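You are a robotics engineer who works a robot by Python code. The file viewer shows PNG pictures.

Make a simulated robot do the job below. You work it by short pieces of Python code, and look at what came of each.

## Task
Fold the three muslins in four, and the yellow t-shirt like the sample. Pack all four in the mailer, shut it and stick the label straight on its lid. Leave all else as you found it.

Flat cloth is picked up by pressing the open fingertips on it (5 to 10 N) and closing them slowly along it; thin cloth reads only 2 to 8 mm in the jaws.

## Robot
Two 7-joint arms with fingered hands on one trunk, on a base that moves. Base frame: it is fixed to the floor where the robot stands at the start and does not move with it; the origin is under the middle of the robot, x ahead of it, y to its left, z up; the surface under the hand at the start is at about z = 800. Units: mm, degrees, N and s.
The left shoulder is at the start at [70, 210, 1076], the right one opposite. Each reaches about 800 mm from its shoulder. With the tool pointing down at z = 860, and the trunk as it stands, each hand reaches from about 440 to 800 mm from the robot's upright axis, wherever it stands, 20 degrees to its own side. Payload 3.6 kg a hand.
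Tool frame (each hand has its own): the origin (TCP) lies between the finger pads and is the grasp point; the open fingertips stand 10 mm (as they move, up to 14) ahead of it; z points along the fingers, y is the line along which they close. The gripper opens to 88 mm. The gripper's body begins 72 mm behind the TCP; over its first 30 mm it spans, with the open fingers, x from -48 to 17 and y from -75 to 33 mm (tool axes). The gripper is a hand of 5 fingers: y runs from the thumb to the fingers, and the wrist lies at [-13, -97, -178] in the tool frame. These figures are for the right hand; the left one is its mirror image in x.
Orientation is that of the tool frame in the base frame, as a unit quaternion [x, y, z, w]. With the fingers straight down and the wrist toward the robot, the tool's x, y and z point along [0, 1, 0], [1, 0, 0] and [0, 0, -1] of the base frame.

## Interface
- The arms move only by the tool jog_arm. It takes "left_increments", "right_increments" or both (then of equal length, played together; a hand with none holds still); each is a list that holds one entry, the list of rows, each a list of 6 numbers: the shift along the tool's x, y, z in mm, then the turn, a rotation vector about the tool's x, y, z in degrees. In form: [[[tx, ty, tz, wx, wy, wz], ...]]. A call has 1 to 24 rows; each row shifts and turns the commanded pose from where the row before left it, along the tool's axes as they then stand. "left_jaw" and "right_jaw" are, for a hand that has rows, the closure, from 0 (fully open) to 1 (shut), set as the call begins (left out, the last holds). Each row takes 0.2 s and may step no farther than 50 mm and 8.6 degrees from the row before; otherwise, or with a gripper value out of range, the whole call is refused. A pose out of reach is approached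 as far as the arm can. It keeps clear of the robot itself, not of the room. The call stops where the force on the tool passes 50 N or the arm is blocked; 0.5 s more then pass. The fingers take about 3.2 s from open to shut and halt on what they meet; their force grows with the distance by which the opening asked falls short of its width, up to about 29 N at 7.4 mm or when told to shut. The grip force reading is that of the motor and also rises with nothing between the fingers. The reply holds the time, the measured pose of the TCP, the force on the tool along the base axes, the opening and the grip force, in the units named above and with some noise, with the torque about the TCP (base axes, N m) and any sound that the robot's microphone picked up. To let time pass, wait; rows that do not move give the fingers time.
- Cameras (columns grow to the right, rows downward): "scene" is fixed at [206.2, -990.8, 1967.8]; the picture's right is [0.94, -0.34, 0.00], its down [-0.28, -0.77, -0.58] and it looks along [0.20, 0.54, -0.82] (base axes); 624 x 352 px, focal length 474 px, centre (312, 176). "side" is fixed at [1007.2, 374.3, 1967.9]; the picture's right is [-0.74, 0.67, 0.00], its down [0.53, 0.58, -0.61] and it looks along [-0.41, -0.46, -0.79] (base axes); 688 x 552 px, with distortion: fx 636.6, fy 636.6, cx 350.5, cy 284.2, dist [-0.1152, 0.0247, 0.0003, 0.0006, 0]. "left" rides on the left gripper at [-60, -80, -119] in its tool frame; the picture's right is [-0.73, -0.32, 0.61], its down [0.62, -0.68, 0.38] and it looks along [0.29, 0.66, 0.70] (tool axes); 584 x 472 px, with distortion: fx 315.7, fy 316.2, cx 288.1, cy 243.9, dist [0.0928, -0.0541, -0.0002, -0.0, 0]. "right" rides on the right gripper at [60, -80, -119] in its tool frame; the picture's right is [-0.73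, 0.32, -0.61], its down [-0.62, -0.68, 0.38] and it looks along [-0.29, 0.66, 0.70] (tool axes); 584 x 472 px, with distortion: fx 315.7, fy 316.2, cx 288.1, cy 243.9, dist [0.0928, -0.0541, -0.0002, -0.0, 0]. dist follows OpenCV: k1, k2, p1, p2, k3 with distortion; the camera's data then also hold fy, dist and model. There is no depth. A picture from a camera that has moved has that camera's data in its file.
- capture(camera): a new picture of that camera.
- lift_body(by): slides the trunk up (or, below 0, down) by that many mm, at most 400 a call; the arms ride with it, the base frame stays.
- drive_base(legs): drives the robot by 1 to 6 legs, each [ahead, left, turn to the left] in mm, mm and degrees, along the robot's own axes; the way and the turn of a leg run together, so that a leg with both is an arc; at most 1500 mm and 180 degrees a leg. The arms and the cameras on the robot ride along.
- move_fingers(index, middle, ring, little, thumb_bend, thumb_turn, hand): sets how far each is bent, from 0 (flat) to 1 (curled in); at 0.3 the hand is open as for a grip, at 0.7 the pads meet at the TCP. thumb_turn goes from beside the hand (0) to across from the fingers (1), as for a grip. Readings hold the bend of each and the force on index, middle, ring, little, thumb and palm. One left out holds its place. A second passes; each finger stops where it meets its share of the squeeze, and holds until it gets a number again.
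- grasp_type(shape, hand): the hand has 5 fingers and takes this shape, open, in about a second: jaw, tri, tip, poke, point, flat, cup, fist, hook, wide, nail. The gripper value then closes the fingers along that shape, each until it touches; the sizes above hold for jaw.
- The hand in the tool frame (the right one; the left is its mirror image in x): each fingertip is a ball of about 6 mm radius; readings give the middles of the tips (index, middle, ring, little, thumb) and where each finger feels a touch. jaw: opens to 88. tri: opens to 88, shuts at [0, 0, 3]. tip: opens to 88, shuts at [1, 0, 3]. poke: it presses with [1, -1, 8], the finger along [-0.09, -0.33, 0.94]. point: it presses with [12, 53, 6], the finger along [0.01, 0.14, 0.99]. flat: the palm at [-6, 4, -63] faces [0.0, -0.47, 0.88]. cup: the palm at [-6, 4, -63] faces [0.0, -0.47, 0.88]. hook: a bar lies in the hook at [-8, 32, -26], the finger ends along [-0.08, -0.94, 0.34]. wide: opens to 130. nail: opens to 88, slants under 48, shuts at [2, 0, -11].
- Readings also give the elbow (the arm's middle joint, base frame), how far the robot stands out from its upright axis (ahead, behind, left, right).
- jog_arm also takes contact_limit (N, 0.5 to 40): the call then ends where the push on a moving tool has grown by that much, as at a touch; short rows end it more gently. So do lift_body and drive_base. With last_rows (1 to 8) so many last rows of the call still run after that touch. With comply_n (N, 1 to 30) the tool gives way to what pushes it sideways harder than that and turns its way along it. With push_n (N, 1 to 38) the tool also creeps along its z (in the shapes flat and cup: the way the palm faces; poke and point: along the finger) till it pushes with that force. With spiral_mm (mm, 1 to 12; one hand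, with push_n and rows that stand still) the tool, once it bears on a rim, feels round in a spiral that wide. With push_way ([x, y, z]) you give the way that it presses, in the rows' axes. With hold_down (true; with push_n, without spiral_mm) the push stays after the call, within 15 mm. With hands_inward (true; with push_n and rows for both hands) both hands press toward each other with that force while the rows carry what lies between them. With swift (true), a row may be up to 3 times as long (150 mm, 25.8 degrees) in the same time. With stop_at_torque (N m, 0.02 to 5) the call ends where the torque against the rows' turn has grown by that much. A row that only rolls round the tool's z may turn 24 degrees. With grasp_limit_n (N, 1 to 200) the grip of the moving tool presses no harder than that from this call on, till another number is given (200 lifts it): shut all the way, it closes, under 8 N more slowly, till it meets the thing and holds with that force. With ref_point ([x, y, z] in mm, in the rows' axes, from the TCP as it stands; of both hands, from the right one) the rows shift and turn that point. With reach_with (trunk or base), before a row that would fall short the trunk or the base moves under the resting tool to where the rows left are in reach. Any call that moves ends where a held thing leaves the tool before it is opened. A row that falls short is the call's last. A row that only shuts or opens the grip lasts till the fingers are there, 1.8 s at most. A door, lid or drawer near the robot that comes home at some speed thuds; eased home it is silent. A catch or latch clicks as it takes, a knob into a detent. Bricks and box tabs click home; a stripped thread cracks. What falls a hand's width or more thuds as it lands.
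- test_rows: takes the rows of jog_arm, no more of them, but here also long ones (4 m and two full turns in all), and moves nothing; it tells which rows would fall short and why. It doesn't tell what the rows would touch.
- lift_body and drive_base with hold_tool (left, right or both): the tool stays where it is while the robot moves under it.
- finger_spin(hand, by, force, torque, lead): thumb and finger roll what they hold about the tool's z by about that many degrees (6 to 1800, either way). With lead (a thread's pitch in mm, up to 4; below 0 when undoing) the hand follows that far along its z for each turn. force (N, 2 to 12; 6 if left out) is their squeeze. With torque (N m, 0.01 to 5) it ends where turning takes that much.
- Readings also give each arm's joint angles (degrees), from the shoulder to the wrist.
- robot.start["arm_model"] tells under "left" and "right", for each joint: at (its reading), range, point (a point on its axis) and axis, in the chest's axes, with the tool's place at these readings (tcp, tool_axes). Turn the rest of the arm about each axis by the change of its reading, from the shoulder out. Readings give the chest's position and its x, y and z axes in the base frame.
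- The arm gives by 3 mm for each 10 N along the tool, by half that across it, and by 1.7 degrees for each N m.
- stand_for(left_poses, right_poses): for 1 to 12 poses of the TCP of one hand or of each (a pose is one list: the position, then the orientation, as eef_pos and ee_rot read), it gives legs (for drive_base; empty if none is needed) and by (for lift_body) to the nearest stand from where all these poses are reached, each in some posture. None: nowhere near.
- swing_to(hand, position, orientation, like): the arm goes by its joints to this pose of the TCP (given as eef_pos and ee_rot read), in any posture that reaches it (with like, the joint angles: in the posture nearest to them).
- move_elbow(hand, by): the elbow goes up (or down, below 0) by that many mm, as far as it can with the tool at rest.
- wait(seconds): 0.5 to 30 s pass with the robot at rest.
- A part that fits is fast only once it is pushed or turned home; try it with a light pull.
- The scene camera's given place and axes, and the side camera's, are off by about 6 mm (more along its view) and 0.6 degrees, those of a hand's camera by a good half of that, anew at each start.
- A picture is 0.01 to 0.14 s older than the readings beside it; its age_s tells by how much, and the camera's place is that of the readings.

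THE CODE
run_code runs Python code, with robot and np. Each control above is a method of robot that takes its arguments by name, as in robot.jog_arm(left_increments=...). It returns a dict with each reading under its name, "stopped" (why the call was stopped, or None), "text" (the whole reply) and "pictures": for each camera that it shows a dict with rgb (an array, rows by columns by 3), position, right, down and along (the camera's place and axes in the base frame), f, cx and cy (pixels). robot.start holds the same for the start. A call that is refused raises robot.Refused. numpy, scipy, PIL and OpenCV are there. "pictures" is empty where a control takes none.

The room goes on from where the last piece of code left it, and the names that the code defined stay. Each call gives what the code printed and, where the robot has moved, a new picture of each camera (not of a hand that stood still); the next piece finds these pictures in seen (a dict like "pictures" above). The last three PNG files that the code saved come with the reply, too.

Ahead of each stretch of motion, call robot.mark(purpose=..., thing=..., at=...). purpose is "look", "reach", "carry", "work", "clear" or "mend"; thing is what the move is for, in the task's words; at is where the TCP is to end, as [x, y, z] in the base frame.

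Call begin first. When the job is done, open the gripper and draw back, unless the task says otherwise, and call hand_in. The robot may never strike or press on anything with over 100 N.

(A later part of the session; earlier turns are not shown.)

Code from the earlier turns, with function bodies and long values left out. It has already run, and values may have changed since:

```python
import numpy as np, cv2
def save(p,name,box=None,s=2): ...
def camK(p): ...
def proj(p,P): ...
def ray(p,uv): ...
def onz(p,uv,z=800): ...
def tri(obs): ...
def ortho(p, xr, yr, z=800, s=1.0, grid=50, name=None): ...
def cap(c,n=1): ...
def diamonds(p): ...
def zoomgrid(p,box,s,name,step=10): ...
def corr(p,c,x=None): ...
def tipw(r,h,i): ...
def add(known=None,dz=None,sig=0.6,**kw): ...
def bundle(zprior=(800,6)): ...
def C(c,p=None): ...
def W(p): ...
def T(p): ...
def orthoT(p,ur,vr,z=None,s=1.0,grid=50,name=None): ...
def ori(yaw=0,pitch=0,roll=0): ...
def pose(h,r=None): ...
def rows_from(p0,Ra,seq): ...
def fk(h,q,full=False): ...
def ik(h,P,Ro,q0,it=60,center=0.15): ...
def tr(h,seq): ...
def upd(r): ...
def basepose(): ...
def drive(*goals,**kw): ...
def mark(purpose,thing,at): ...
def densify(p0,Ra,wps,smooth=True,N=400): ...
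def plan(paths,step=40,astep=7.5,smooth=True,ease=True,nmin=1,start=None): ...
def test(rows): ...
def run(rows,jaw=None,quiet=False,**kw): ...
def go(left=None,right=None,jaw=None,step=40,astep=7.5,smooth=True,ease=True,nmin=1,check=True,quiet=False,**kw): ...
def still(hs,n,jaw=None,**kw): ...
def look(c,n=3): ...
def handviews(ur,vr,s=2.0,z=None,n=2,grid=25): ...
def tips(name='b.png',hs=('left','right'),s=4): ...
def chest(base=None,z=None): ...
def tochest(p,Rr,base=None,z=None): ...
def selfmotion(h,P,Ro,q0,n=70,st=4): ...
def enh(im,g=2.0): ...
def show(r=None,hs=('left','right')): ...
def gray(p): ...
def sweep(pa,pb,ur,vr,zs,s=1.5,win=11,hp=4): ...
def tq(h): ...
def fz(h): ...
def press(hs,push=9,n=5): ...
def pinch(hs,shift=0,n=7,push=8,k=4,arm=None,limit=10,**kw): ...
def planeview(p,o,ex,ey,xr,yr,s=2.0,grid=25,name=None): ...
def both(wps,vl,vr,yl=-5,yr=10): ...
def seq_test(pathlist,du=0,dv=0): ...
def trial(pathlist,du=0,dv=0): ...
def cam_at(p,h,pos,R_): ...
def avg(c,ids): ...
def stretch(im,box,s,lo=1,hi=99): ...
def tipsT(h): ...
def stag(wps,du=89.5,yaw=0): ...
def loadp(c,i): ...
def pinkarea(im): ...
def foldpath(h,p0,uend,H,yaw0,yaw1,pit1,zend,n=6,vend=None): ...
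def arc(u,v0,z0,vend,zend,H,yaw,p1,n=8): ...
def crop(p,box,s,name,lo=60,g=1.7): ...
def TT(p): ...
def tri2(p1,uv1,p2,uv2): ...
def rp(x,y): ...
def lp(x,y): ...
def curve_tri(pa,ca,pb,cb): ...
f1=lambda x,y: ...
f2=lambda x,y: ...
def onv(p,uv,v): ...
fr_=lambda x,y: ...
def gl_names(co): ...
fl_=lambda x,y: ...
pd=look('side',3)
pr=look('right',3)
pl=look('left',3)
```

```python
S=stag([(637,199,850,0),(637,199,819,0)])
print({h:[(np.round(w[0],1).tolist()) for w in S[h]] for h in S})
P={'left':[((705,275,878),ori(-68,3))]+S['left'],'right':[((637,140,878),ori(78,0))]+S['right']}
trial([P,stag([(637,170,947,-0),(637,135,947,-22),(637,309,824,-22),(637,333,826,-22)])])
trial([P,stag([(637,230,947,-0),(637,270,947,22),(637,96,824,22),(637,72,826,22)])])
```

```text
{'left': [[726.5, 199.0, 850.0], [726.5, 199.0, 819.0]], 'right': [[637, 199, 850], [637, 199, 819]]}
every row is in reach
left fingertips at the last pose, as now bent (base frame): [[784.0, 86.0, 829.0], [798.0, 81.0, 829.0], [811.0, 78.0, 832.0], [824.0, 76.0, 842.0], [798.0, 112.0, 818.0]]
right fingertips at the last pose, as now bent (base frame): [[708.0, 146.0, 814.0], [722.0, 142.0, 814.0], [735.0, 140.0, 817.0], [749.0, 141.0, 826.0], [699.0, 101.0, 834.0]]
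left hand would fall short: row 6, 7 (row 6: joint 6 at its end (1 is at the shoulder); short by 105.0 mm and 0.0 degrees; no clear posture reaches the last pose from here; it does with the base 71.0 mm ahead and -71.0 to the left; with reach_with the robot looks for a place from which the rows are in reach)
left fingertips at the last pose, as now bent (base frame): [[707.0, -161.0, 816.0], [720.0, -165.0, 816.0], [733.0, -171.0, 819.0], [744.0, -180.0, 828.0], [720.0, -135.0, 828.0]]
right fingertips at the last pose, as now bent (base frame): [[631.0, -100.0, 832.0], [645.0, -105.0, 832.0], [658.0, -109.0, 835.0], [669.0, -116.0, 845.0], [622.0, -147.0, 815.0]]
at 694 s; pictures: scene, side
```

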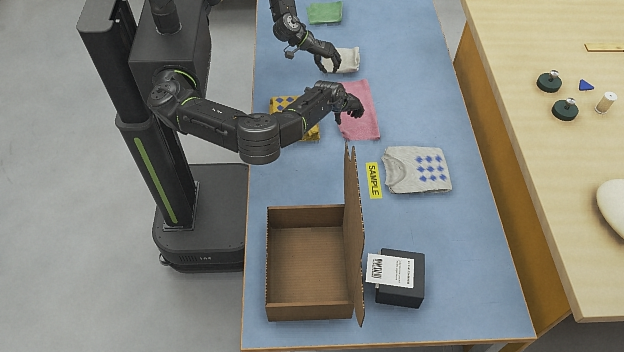

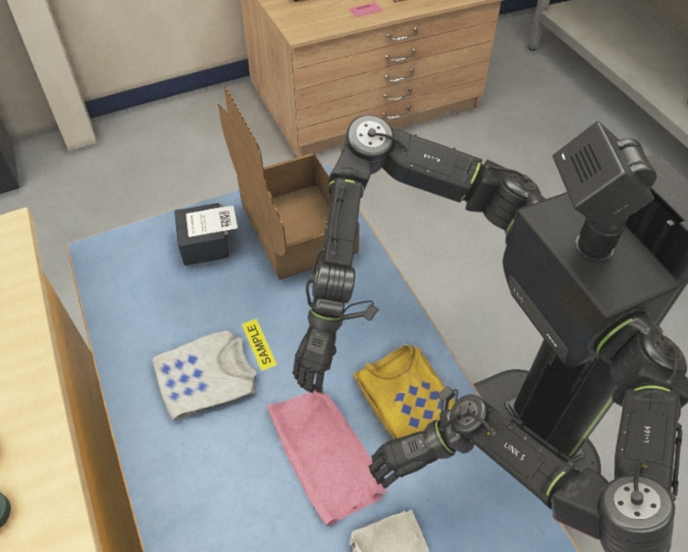

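```python
mark('reach','pink muslin',[637,199,819])
go(**P,jaw=0.5,step=30)
handviews((590,780),(110,290),s=3.2,z=806)
tips('b.png')
```

```text
t 698.1 stopped: None base [95.0, 197.1, -0.5]
  left [726.6 200.3 819.2] ypr [-89.6  -0.3  -0.1] F [-1.   0.3  0.3] tq(tool) [-0.01  0.1  -0.05] gap 43.0 gf 0.1 ff [0.0, 0.0, 0.1, 0.0, 0.0, 0.1] q [85, 10, -97, 42, 126, -63, -68]
  right [636.8 198.9 818.8] ypr [90.4 -0.2  0.3] F [-0.8  1.   0. ] tq(tool) [ 0.13 -0.09  0.01] gap 42.7 gf 0.0 ff [0.0, 0.1, 0.0, 0.0, 0.0, 0.1] q [88, 24, -102, 79, 118, -49, -48]
at 698 s; pictures: scene, right, left, side, a.png, b.png
```

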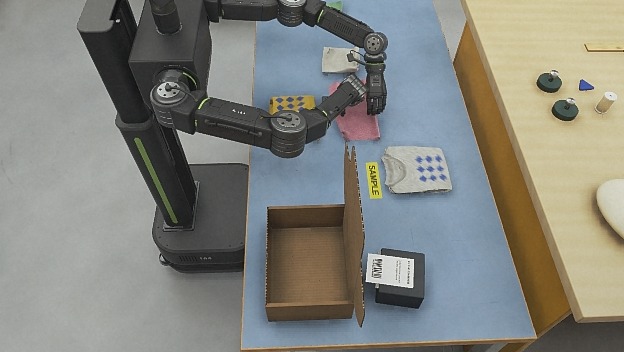

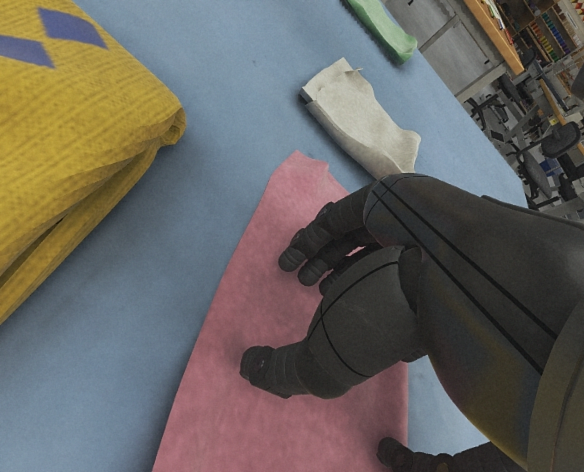

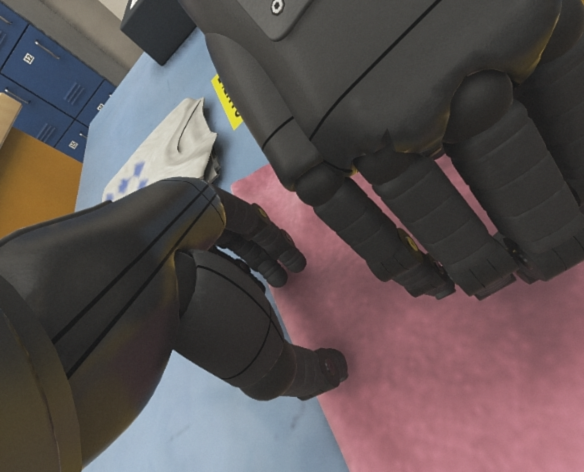

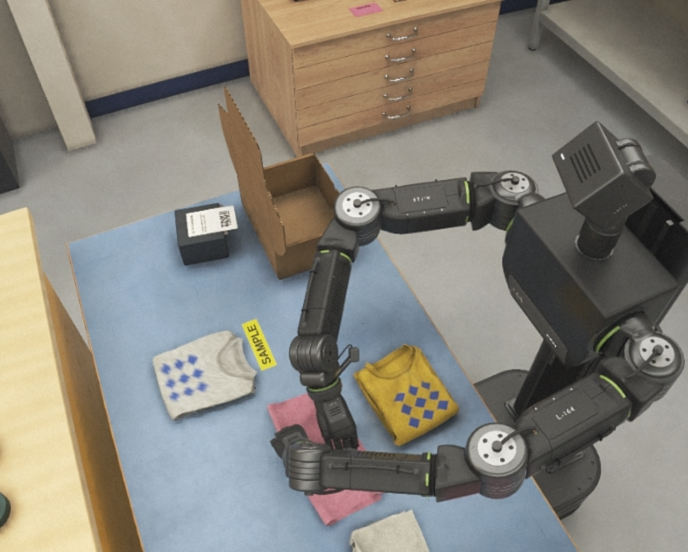

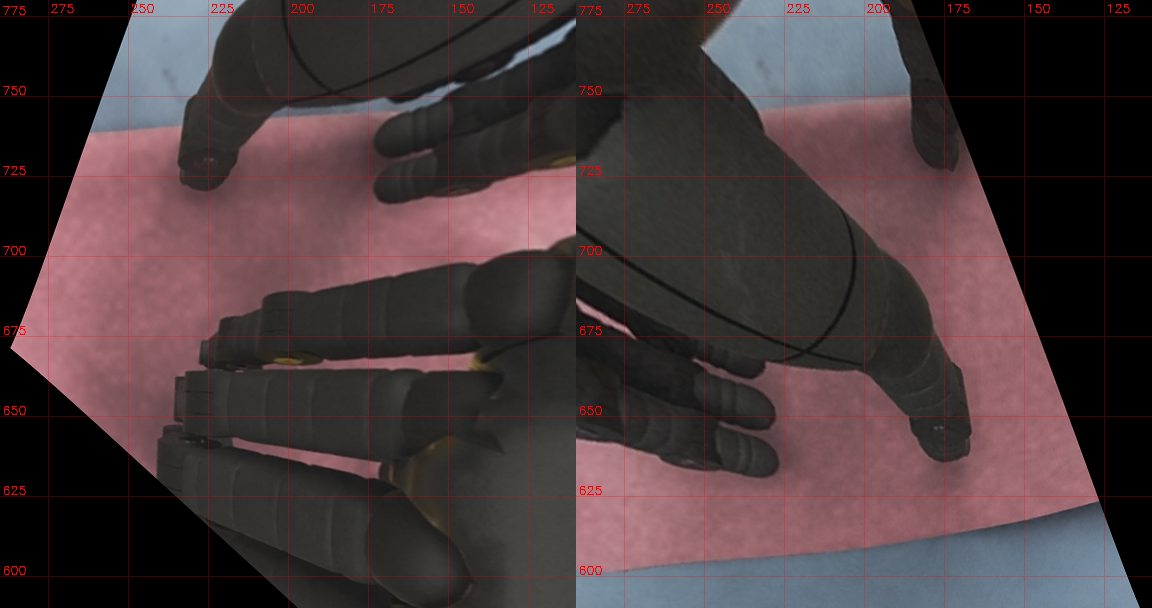

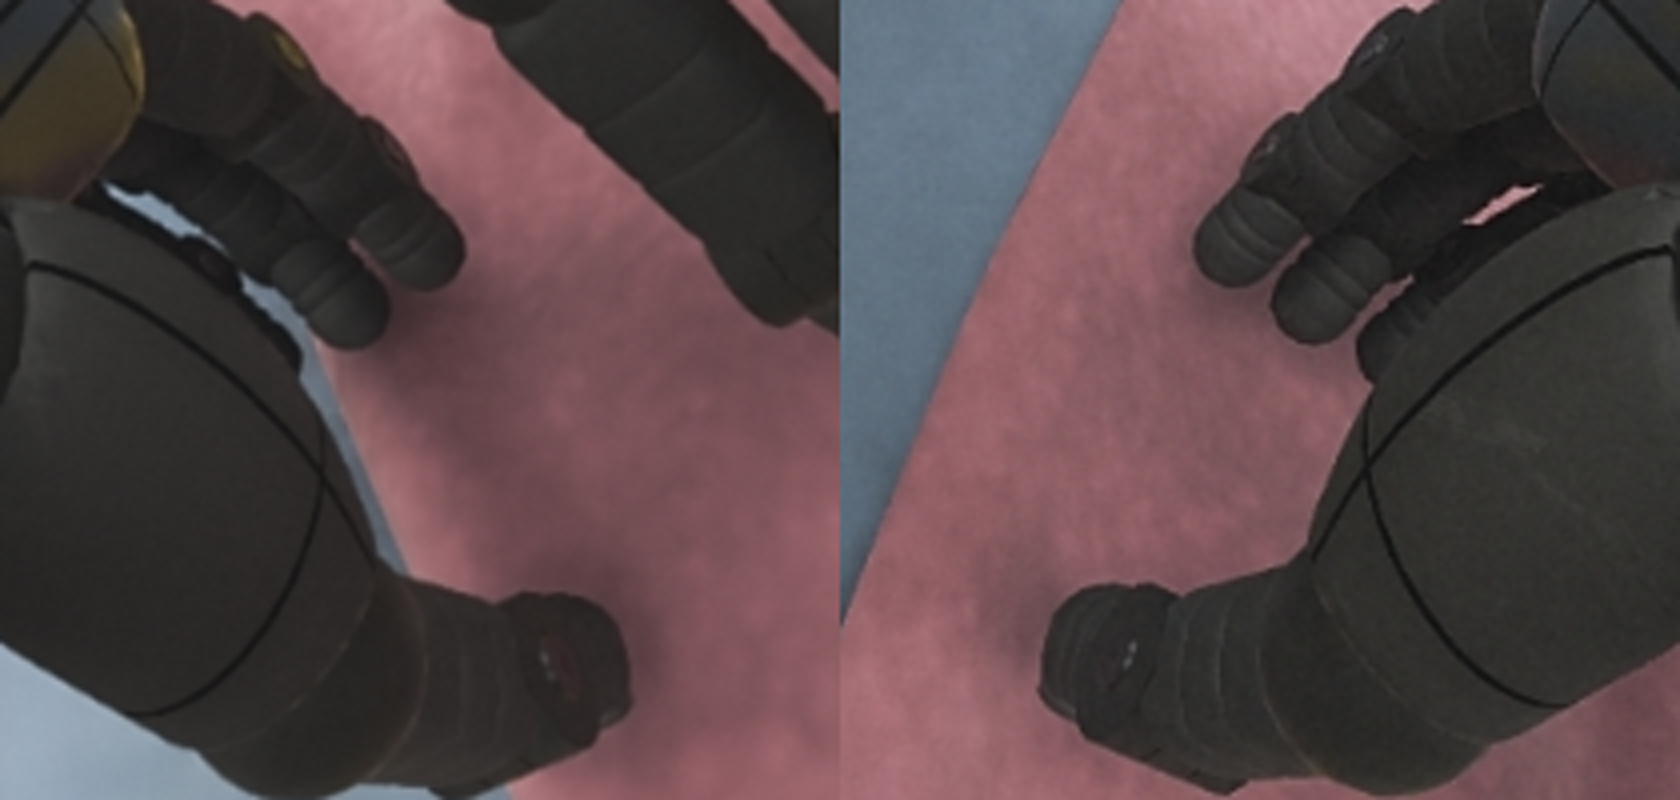

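```python
mark('work','pink muslin',[637,199,811])
a=press(['left','right'],10)
r=pinch(['left','right'],0,push=10,n=10,limit=13,arm=a)
show()
mark('work','pink muslin',[637,190,870])
go(**stag([(637,192,872,0)]),step=14)
```

```text
t 699.7 stopped: None base [95.0, 197.1, -0.5]
  left [726.8 199.5 810.3] ypr [-89.6   0.2   0.1] F [-1.6  1.6 11.6] tq(tool) [-0.37  0.06 -0.1 ] gap 43.4 gf 0.1 ff [0.0, 0.1, 0.0, 0.1, 0.0, 0.1] q [83, 8, -96, 39, 126, -64, -70]
  right [636.4 199.3 810.9] ypr [90.2  0.1  0. ] F [0.6 0.5 9.9] tq(tool) [-0.01 -0.14  0.1 ] gap 44.1 gf 0.1 ff [0.1, 0.0, 0.1, 0.0, 0.0, 0.0] q [87, 23, -102, 78, 118, -49, -49]
left push 11.3 arm toward fingers 31.5 half span 27.7
right push 9.9 arm toward fingers 14.3 half span 28.1
t 702.3 stopped: None base [95.0, 197.0, -0.5]
  left [726.3 198.5 811. ] ypr [-89.6   0.3   0.1] F [-1.6 -1.3  9.8] tq(tool) [ 0.01  0.06 -0.08] gap 0.0 gf 12.7 ff [0.0, 0.1, 0.0, 0.0, 0.1, 0.1] q [83, 9, -96, 40, 126, -63, -70]
  right [636.2 198.1 811.1] ypr [90.2  0.3  0.1] F [-0.1 -0.   6.3] tq(tool) [ 0.22 -0.11  0.03] gap 0.3 gf 13.3 ff [0.0, 0.0, 0.0, 0.0, 0.0, 0.0] q [87, 24, -102, 78, 118, -49, -49]
t 702.3 stopped: None base [95.0, 197.0, -0.5]
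  left [726.3 198.5 811. ] ypr [-89.6   0.3   0.1] F [-1.6 -1.3  9.8] tq(tool) [ 0.01  0.06 -0.08] gap 0.0 gf 12.7 ff [0.0, 0.1, 0.0, 0.0, 0.1, 0.1] q [83, 9, -96, 40, 126, -63, -70]
  right [636.2 198.1 811.1] ypr [90.2  0.3  0.1] F [-0.1 -0.   6.3] tq(tool) [ 0.22 -0.11  0.03] gap 0.3 gf 13.3 ff [0.0, 0.0, 0.0, 0.0, 0.0, 0.0] q [87, 24, -102, 78, 118, -49, -49]
t 704.2 stopped: None base [95.0, 197.1, -0.5]
  left [726.8 192.9 867.3] ypr [-90.1  -0.3  -0.1] F [-1.6  0.1 -0.2] tq(tool) [-0.05  0.05 -0.03] gap 0.0 gf 12.5 ff [0.0, 0.1, 0.1, 0.0, 0.0, 0.1] q [88, 10, -94, 43, 125, -67, -64]
  right [638.  192.5 867.8] ypr [90.2 -0.1  0.3] F [-0.3  1.3  0.2] tq(tool) [ 0.18 -0.13  0.04] gap 0.0 gf 13.2 ff [0.0, 0.1, 0.0, 0.0, 0.0, 0.0] q [92, 26, -98, 81, 118, -54, -45]
at 704 s; pictures: scene, right, left, side
```

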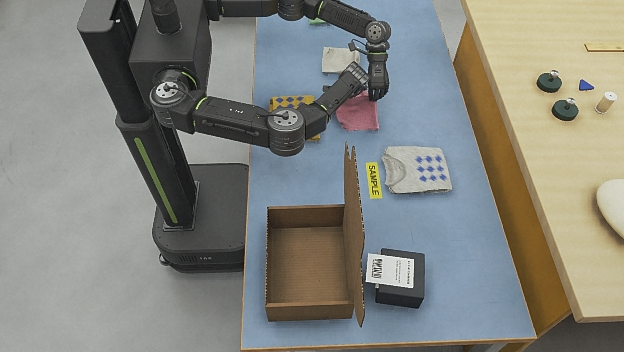

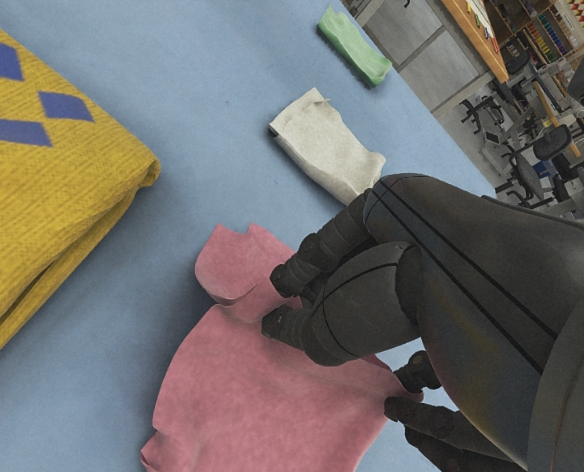

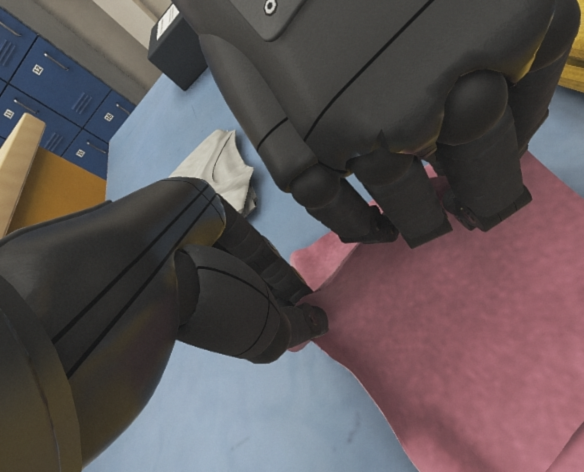

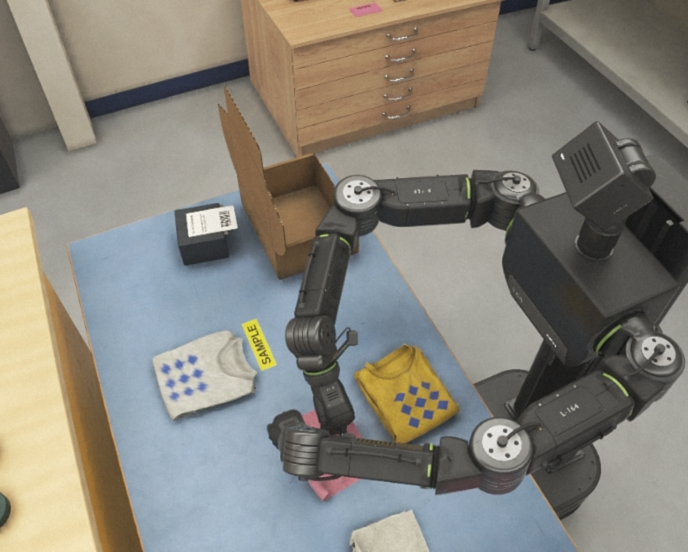

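```python
pr=look('right',3)
crop(pr,(120,200,330,472),4,'a.png',lo=30,g=1.6)
save(look('scene',3),'c.png',(320,70,400,150),10)
```

```text
at 704 s; pictures: a.png, c.png
```

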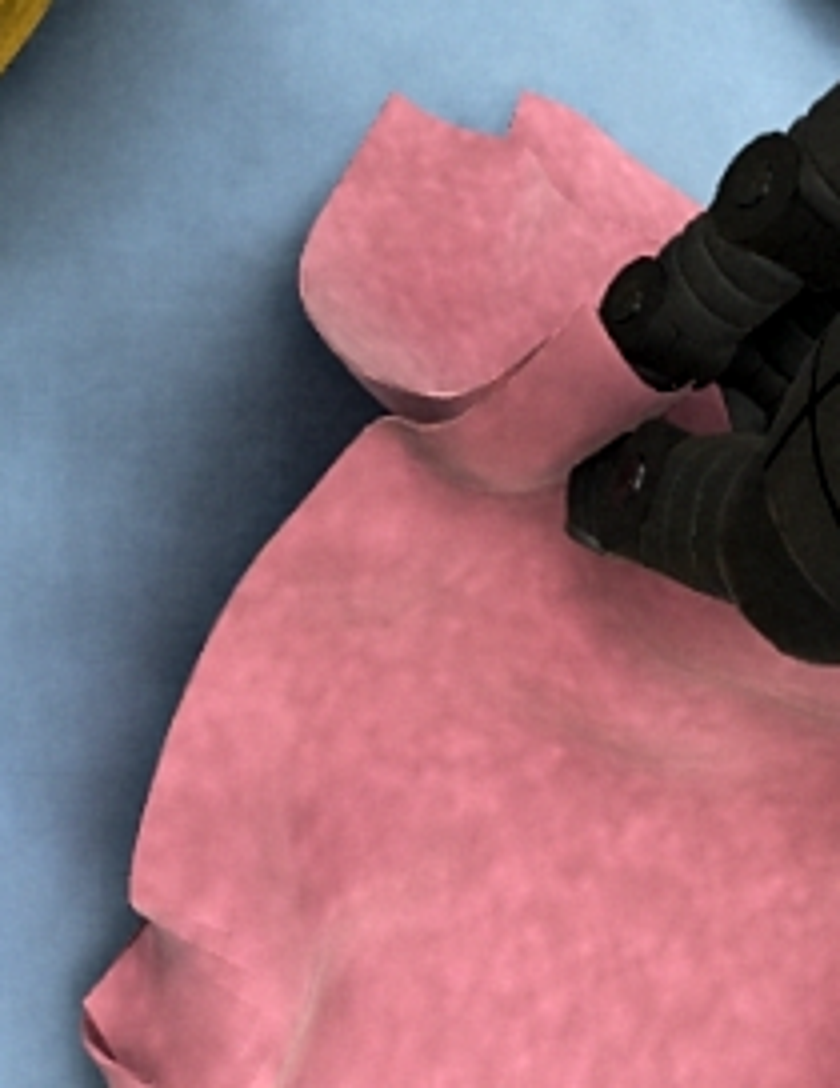

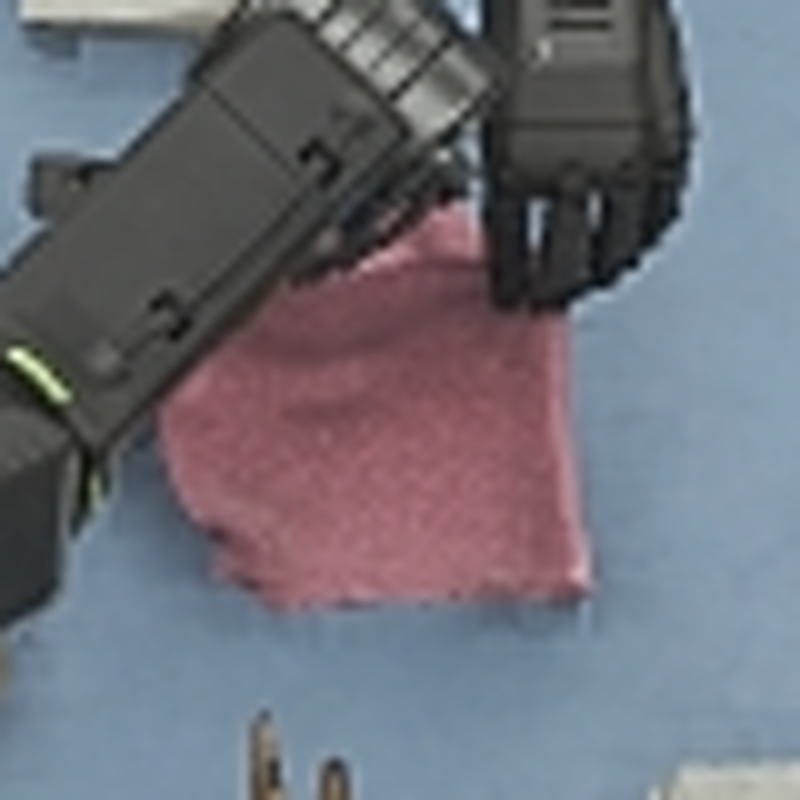

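```python
mark('work','pink muslin',[637,135,950])
go(**stag([(637,175,925,-8),(637,135,950,-22)]),step=24)
robot.wait(seconds=0.8)
pr=look('right',2); pl=look('left',2); ps=look('scene',3); pd=look('side',3)
save(ps,'c.png',(320,50,410,150),9)
save(pr,'a.png',None,1.6); save(pl,'b.png',None,1.6)
```

```text
t 706.3 stopped: None base [95.0, 197.1, -0.5]
  left [726.9 135.9 949.9] ypr [-90.2  21.9   0.1] F [-2.7  0.7  0. ] tq(tool) [-0.03  0.24 -0.16] gap 0.0 gf 13.0 ff [0.0, 0.0, 0.1, 0.0, 0.0, 0.0] q [87, 10, -81, 44, 135, -64, -68]
  right [636.6 135.7 950. ] ypr [ 89.9 -21.8  -0. ] F [-0.3  0.5  0.1] tq(tool) [ 0.11 -0.1   0.01] gap 0.0 gf 13.3 ff [0.0, 0.0, 0.0, 0.0, 0.0, 0.1] q [110, 22, -106, 79, 119, -73, -38]
at 708 s; pictures: scene, right, left, side, c.png, a.png, b.png
```

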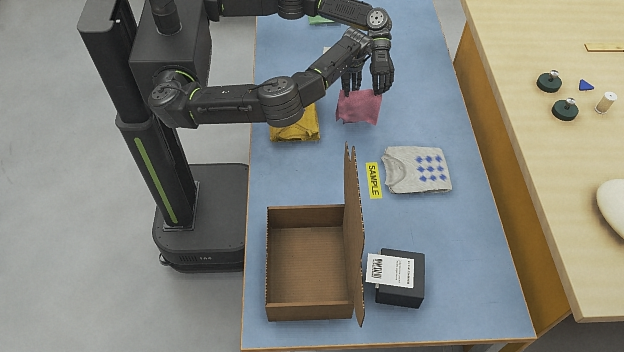

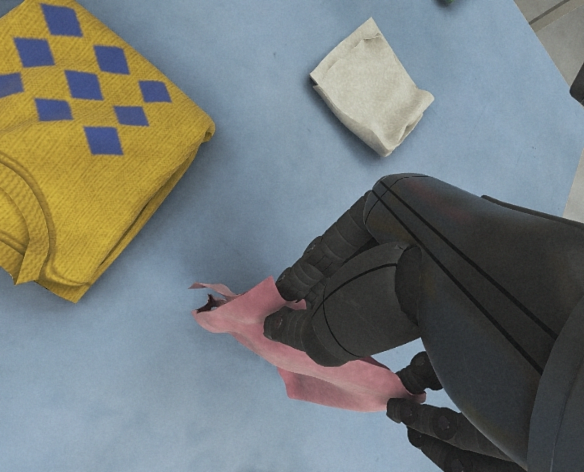

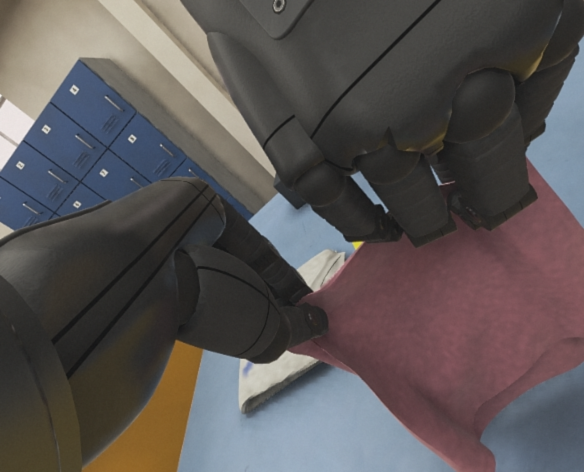

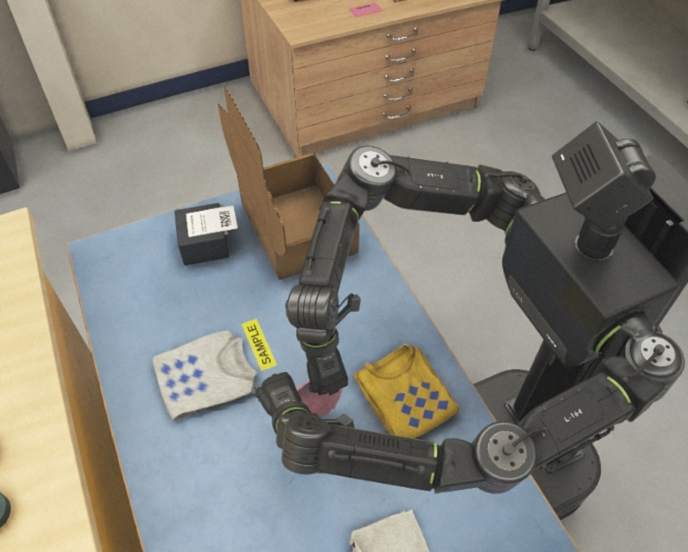

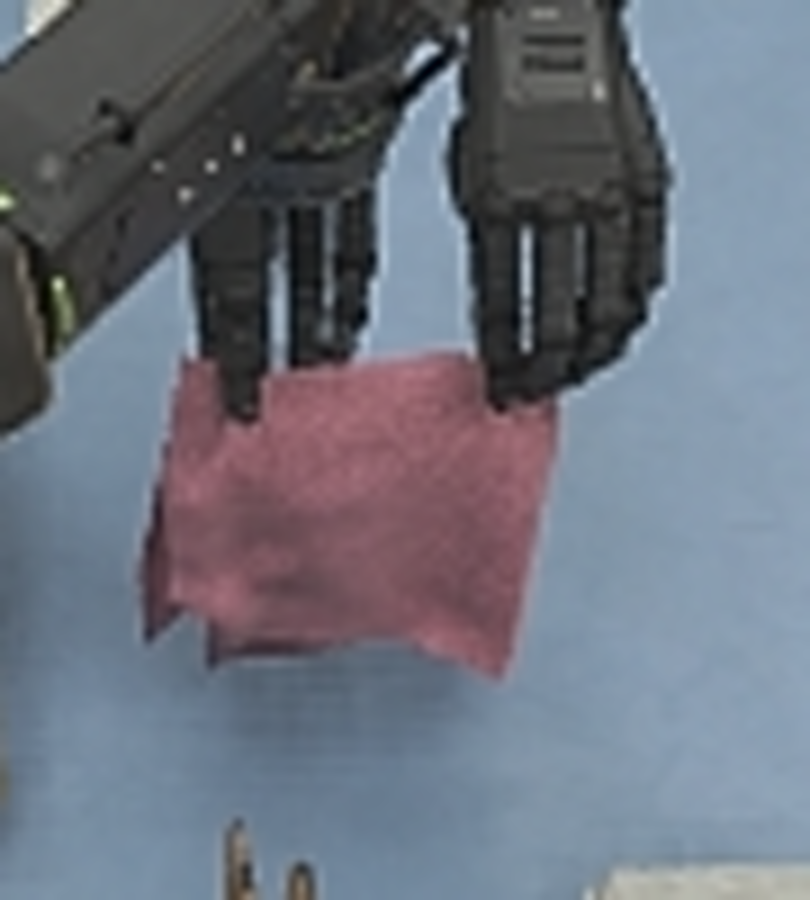

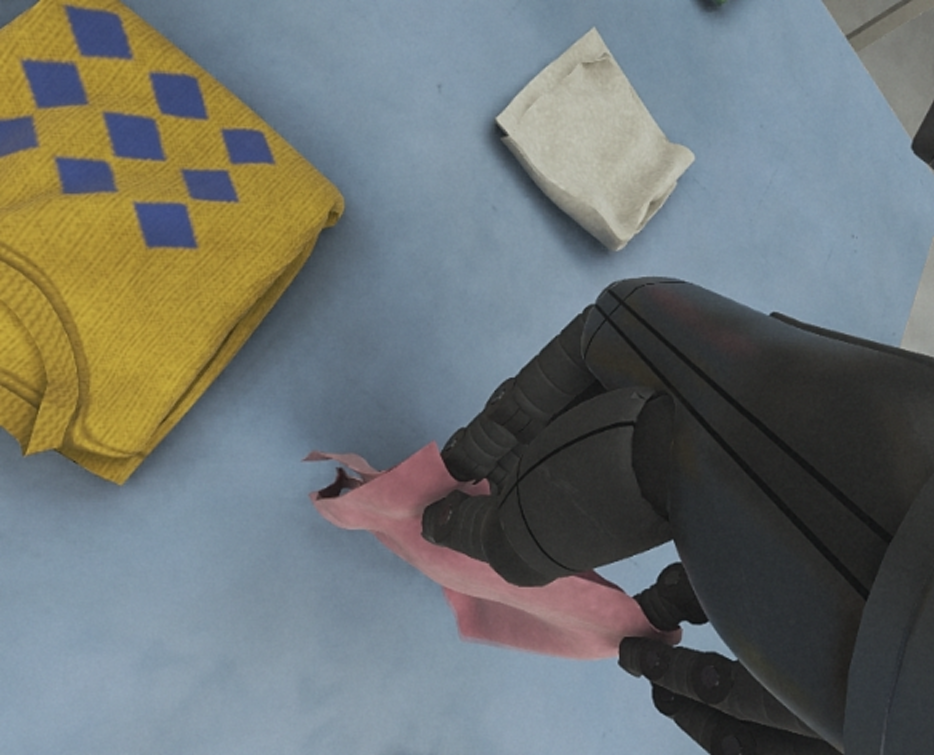

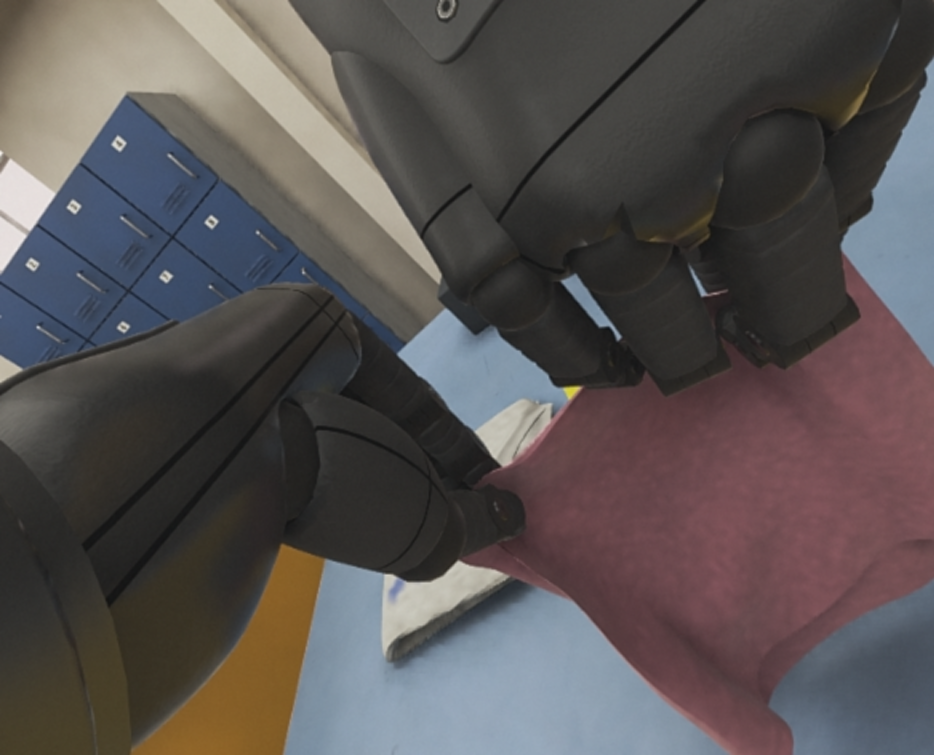

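```python
mark('work','pink muslin',[637,302,824])
go(**stag([(637,181,932,-22),(637,244,874,-22),(637,302,824,-22)]),step=44,ease=False,quiet=True)
mark('clear','pink muslin',[637,324,870])
go(**stag([(637,324,828,-22)]),jaw=0.64,nmin=5,ease=False,quiet=True)
go(**stag([(637,330,880,-15)]),step=25)
handviews((570,790),(130,370),s=2.8,z=810)
orthoT(look('scene',3),(560,800),(100,400),z=810,s=3,grid=25,name='b.png')
```

```text
t 714.0 stopped: None base [95.0, 197.1, -0.5]
  left [726.3 330.1 880.5] ypr [-90.1  15.2   0.2] F [-1.2  0.   0.3] tq(tool) [ 0.07  0.14 -0.07] gap 31.1 gf 0.0 ff [0.1, 0.0, 0.1, 0.0, 0.0, 0.0] q [82, 30, -82, 48, 133, -75, -80]
  right [637.2 329.5 880.3] ypr [ 90.  -14.9   0.2] F [-1.1  0.4  0.2] tq(tool) [ 0.08 -0.14  0.02] gap 31.5 gf 0.1 ff [0.1, 0.0, 0.1, 0.1, 0.0, 0.0] q [92, -6, -93, 52, 105, -70, -34]
at 714 s; pictures: scene, right, left, side, a.png, b.png
```

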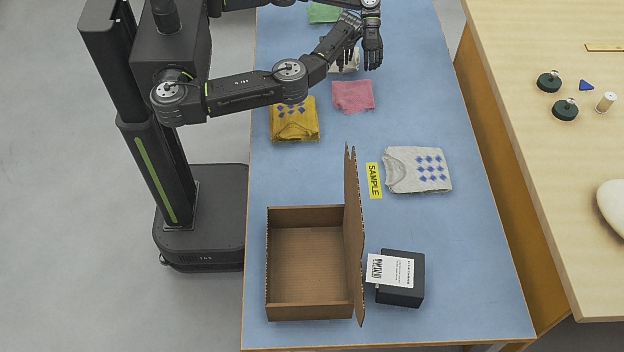

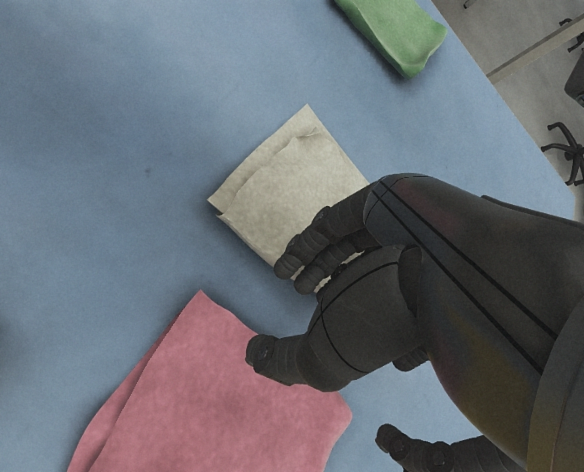

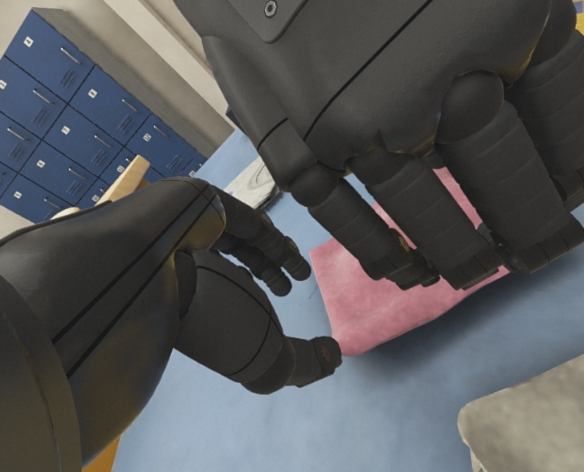

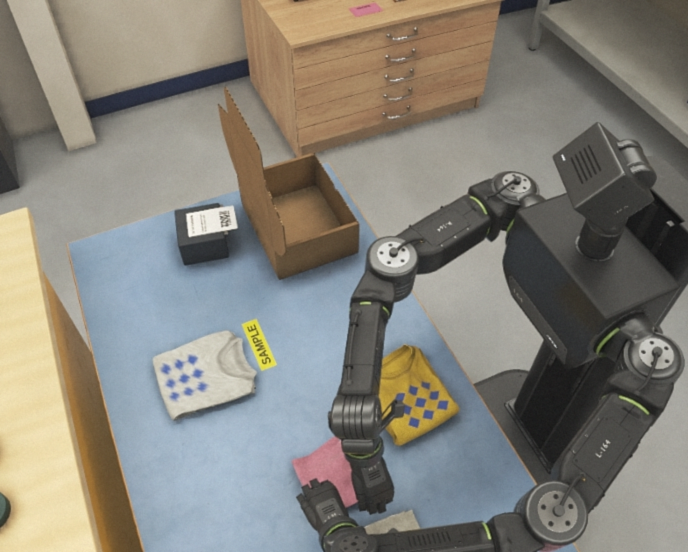

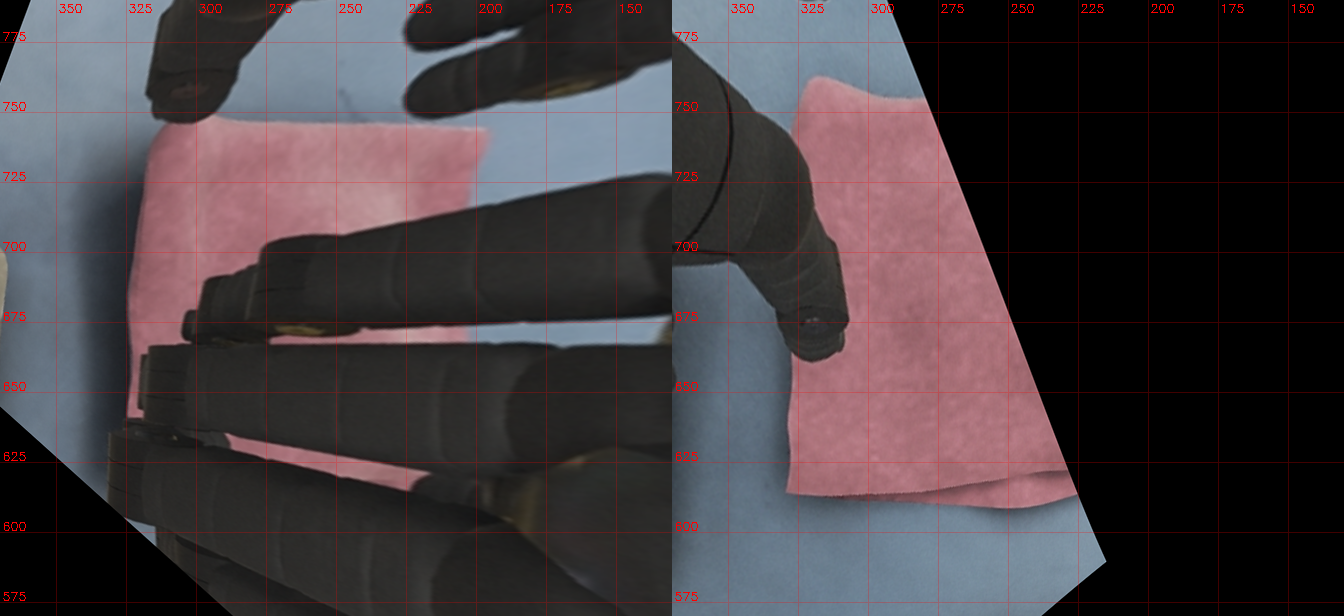

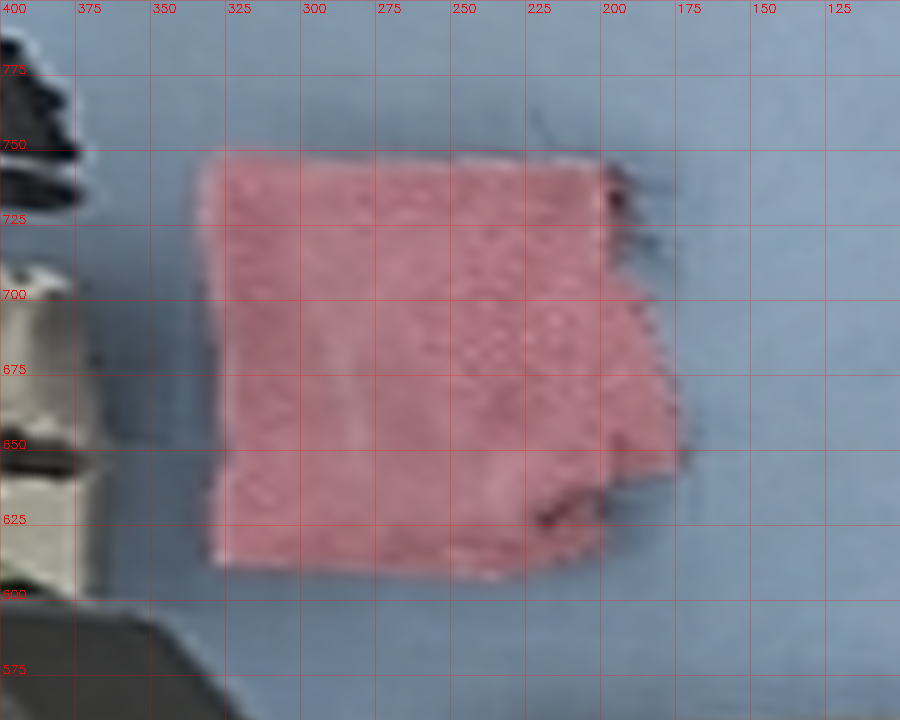

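```python
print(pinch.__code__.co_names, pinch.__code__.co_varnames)
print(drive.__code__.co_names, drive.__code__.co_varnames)
ps=look('scene',4); pd=look('side',4)
save(ps,'a.png',(255,85,335,150),12)
A=orthoT(pd,(380,580),(30,280),z=825,s=3,grid=25,name='b.png')
orthoT(pr,(380,580),(30,280),z=815,s=3,grid=25,name='c.png')
```

```text
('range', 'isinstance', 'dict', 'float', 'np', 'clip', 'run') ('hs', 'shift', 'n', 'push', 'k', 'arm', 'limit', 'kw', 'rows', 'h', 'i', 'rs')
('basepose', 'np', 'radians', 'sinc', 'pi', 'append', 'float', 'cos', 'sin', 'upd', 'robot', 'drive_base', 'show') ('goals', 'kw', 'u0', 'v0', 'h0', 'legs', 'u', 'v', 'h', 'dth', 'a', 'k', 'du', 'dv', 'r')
at 714 s; pictures: a.png, b.png, c.png
```

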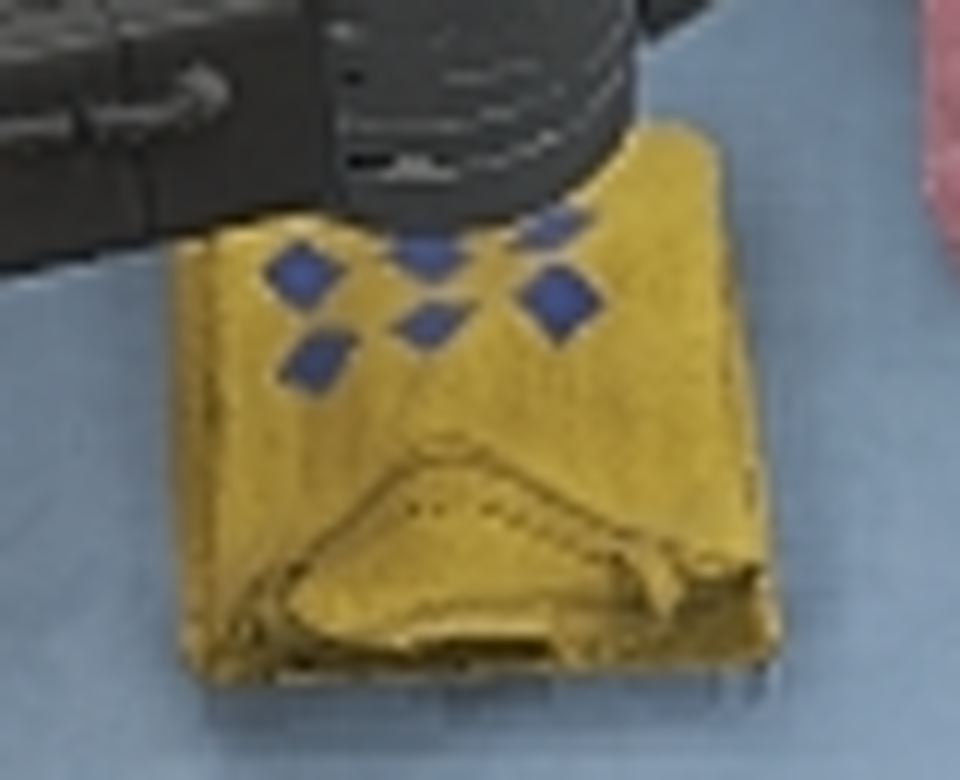

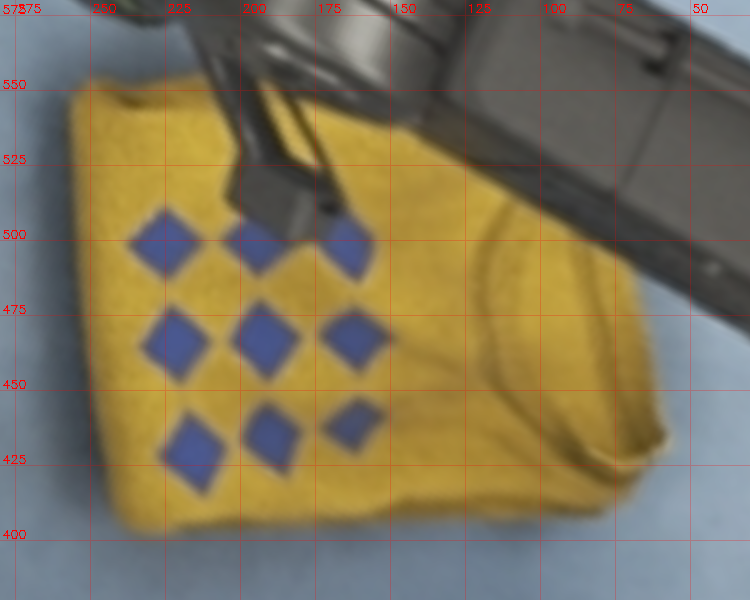

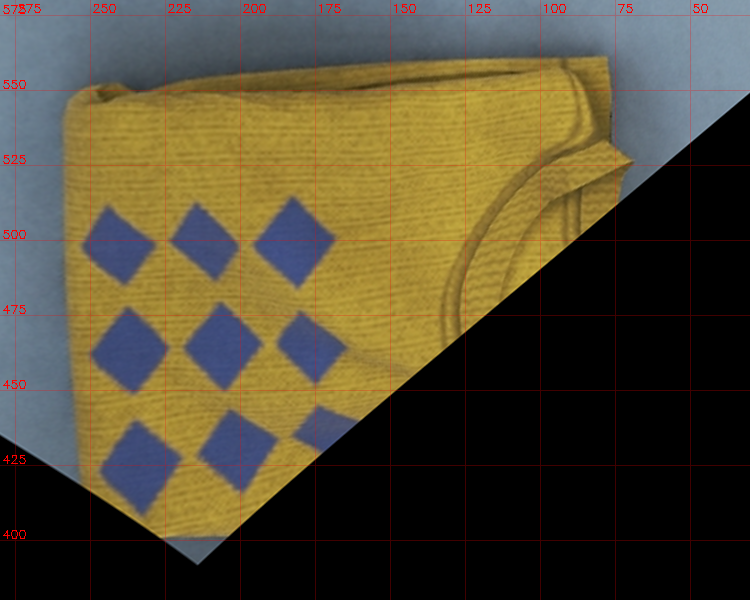

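```python
ps=look('scene',6); pd=look('side',6)
crop(ps,(250,135,440,340),5,'a.png',lo=20,g=1.6)
crop(pd,(160,75,375,290),5,'b.png',lo=20,g=1.6)
```

```text
at 714 s; pictures: a.png, b.png
```

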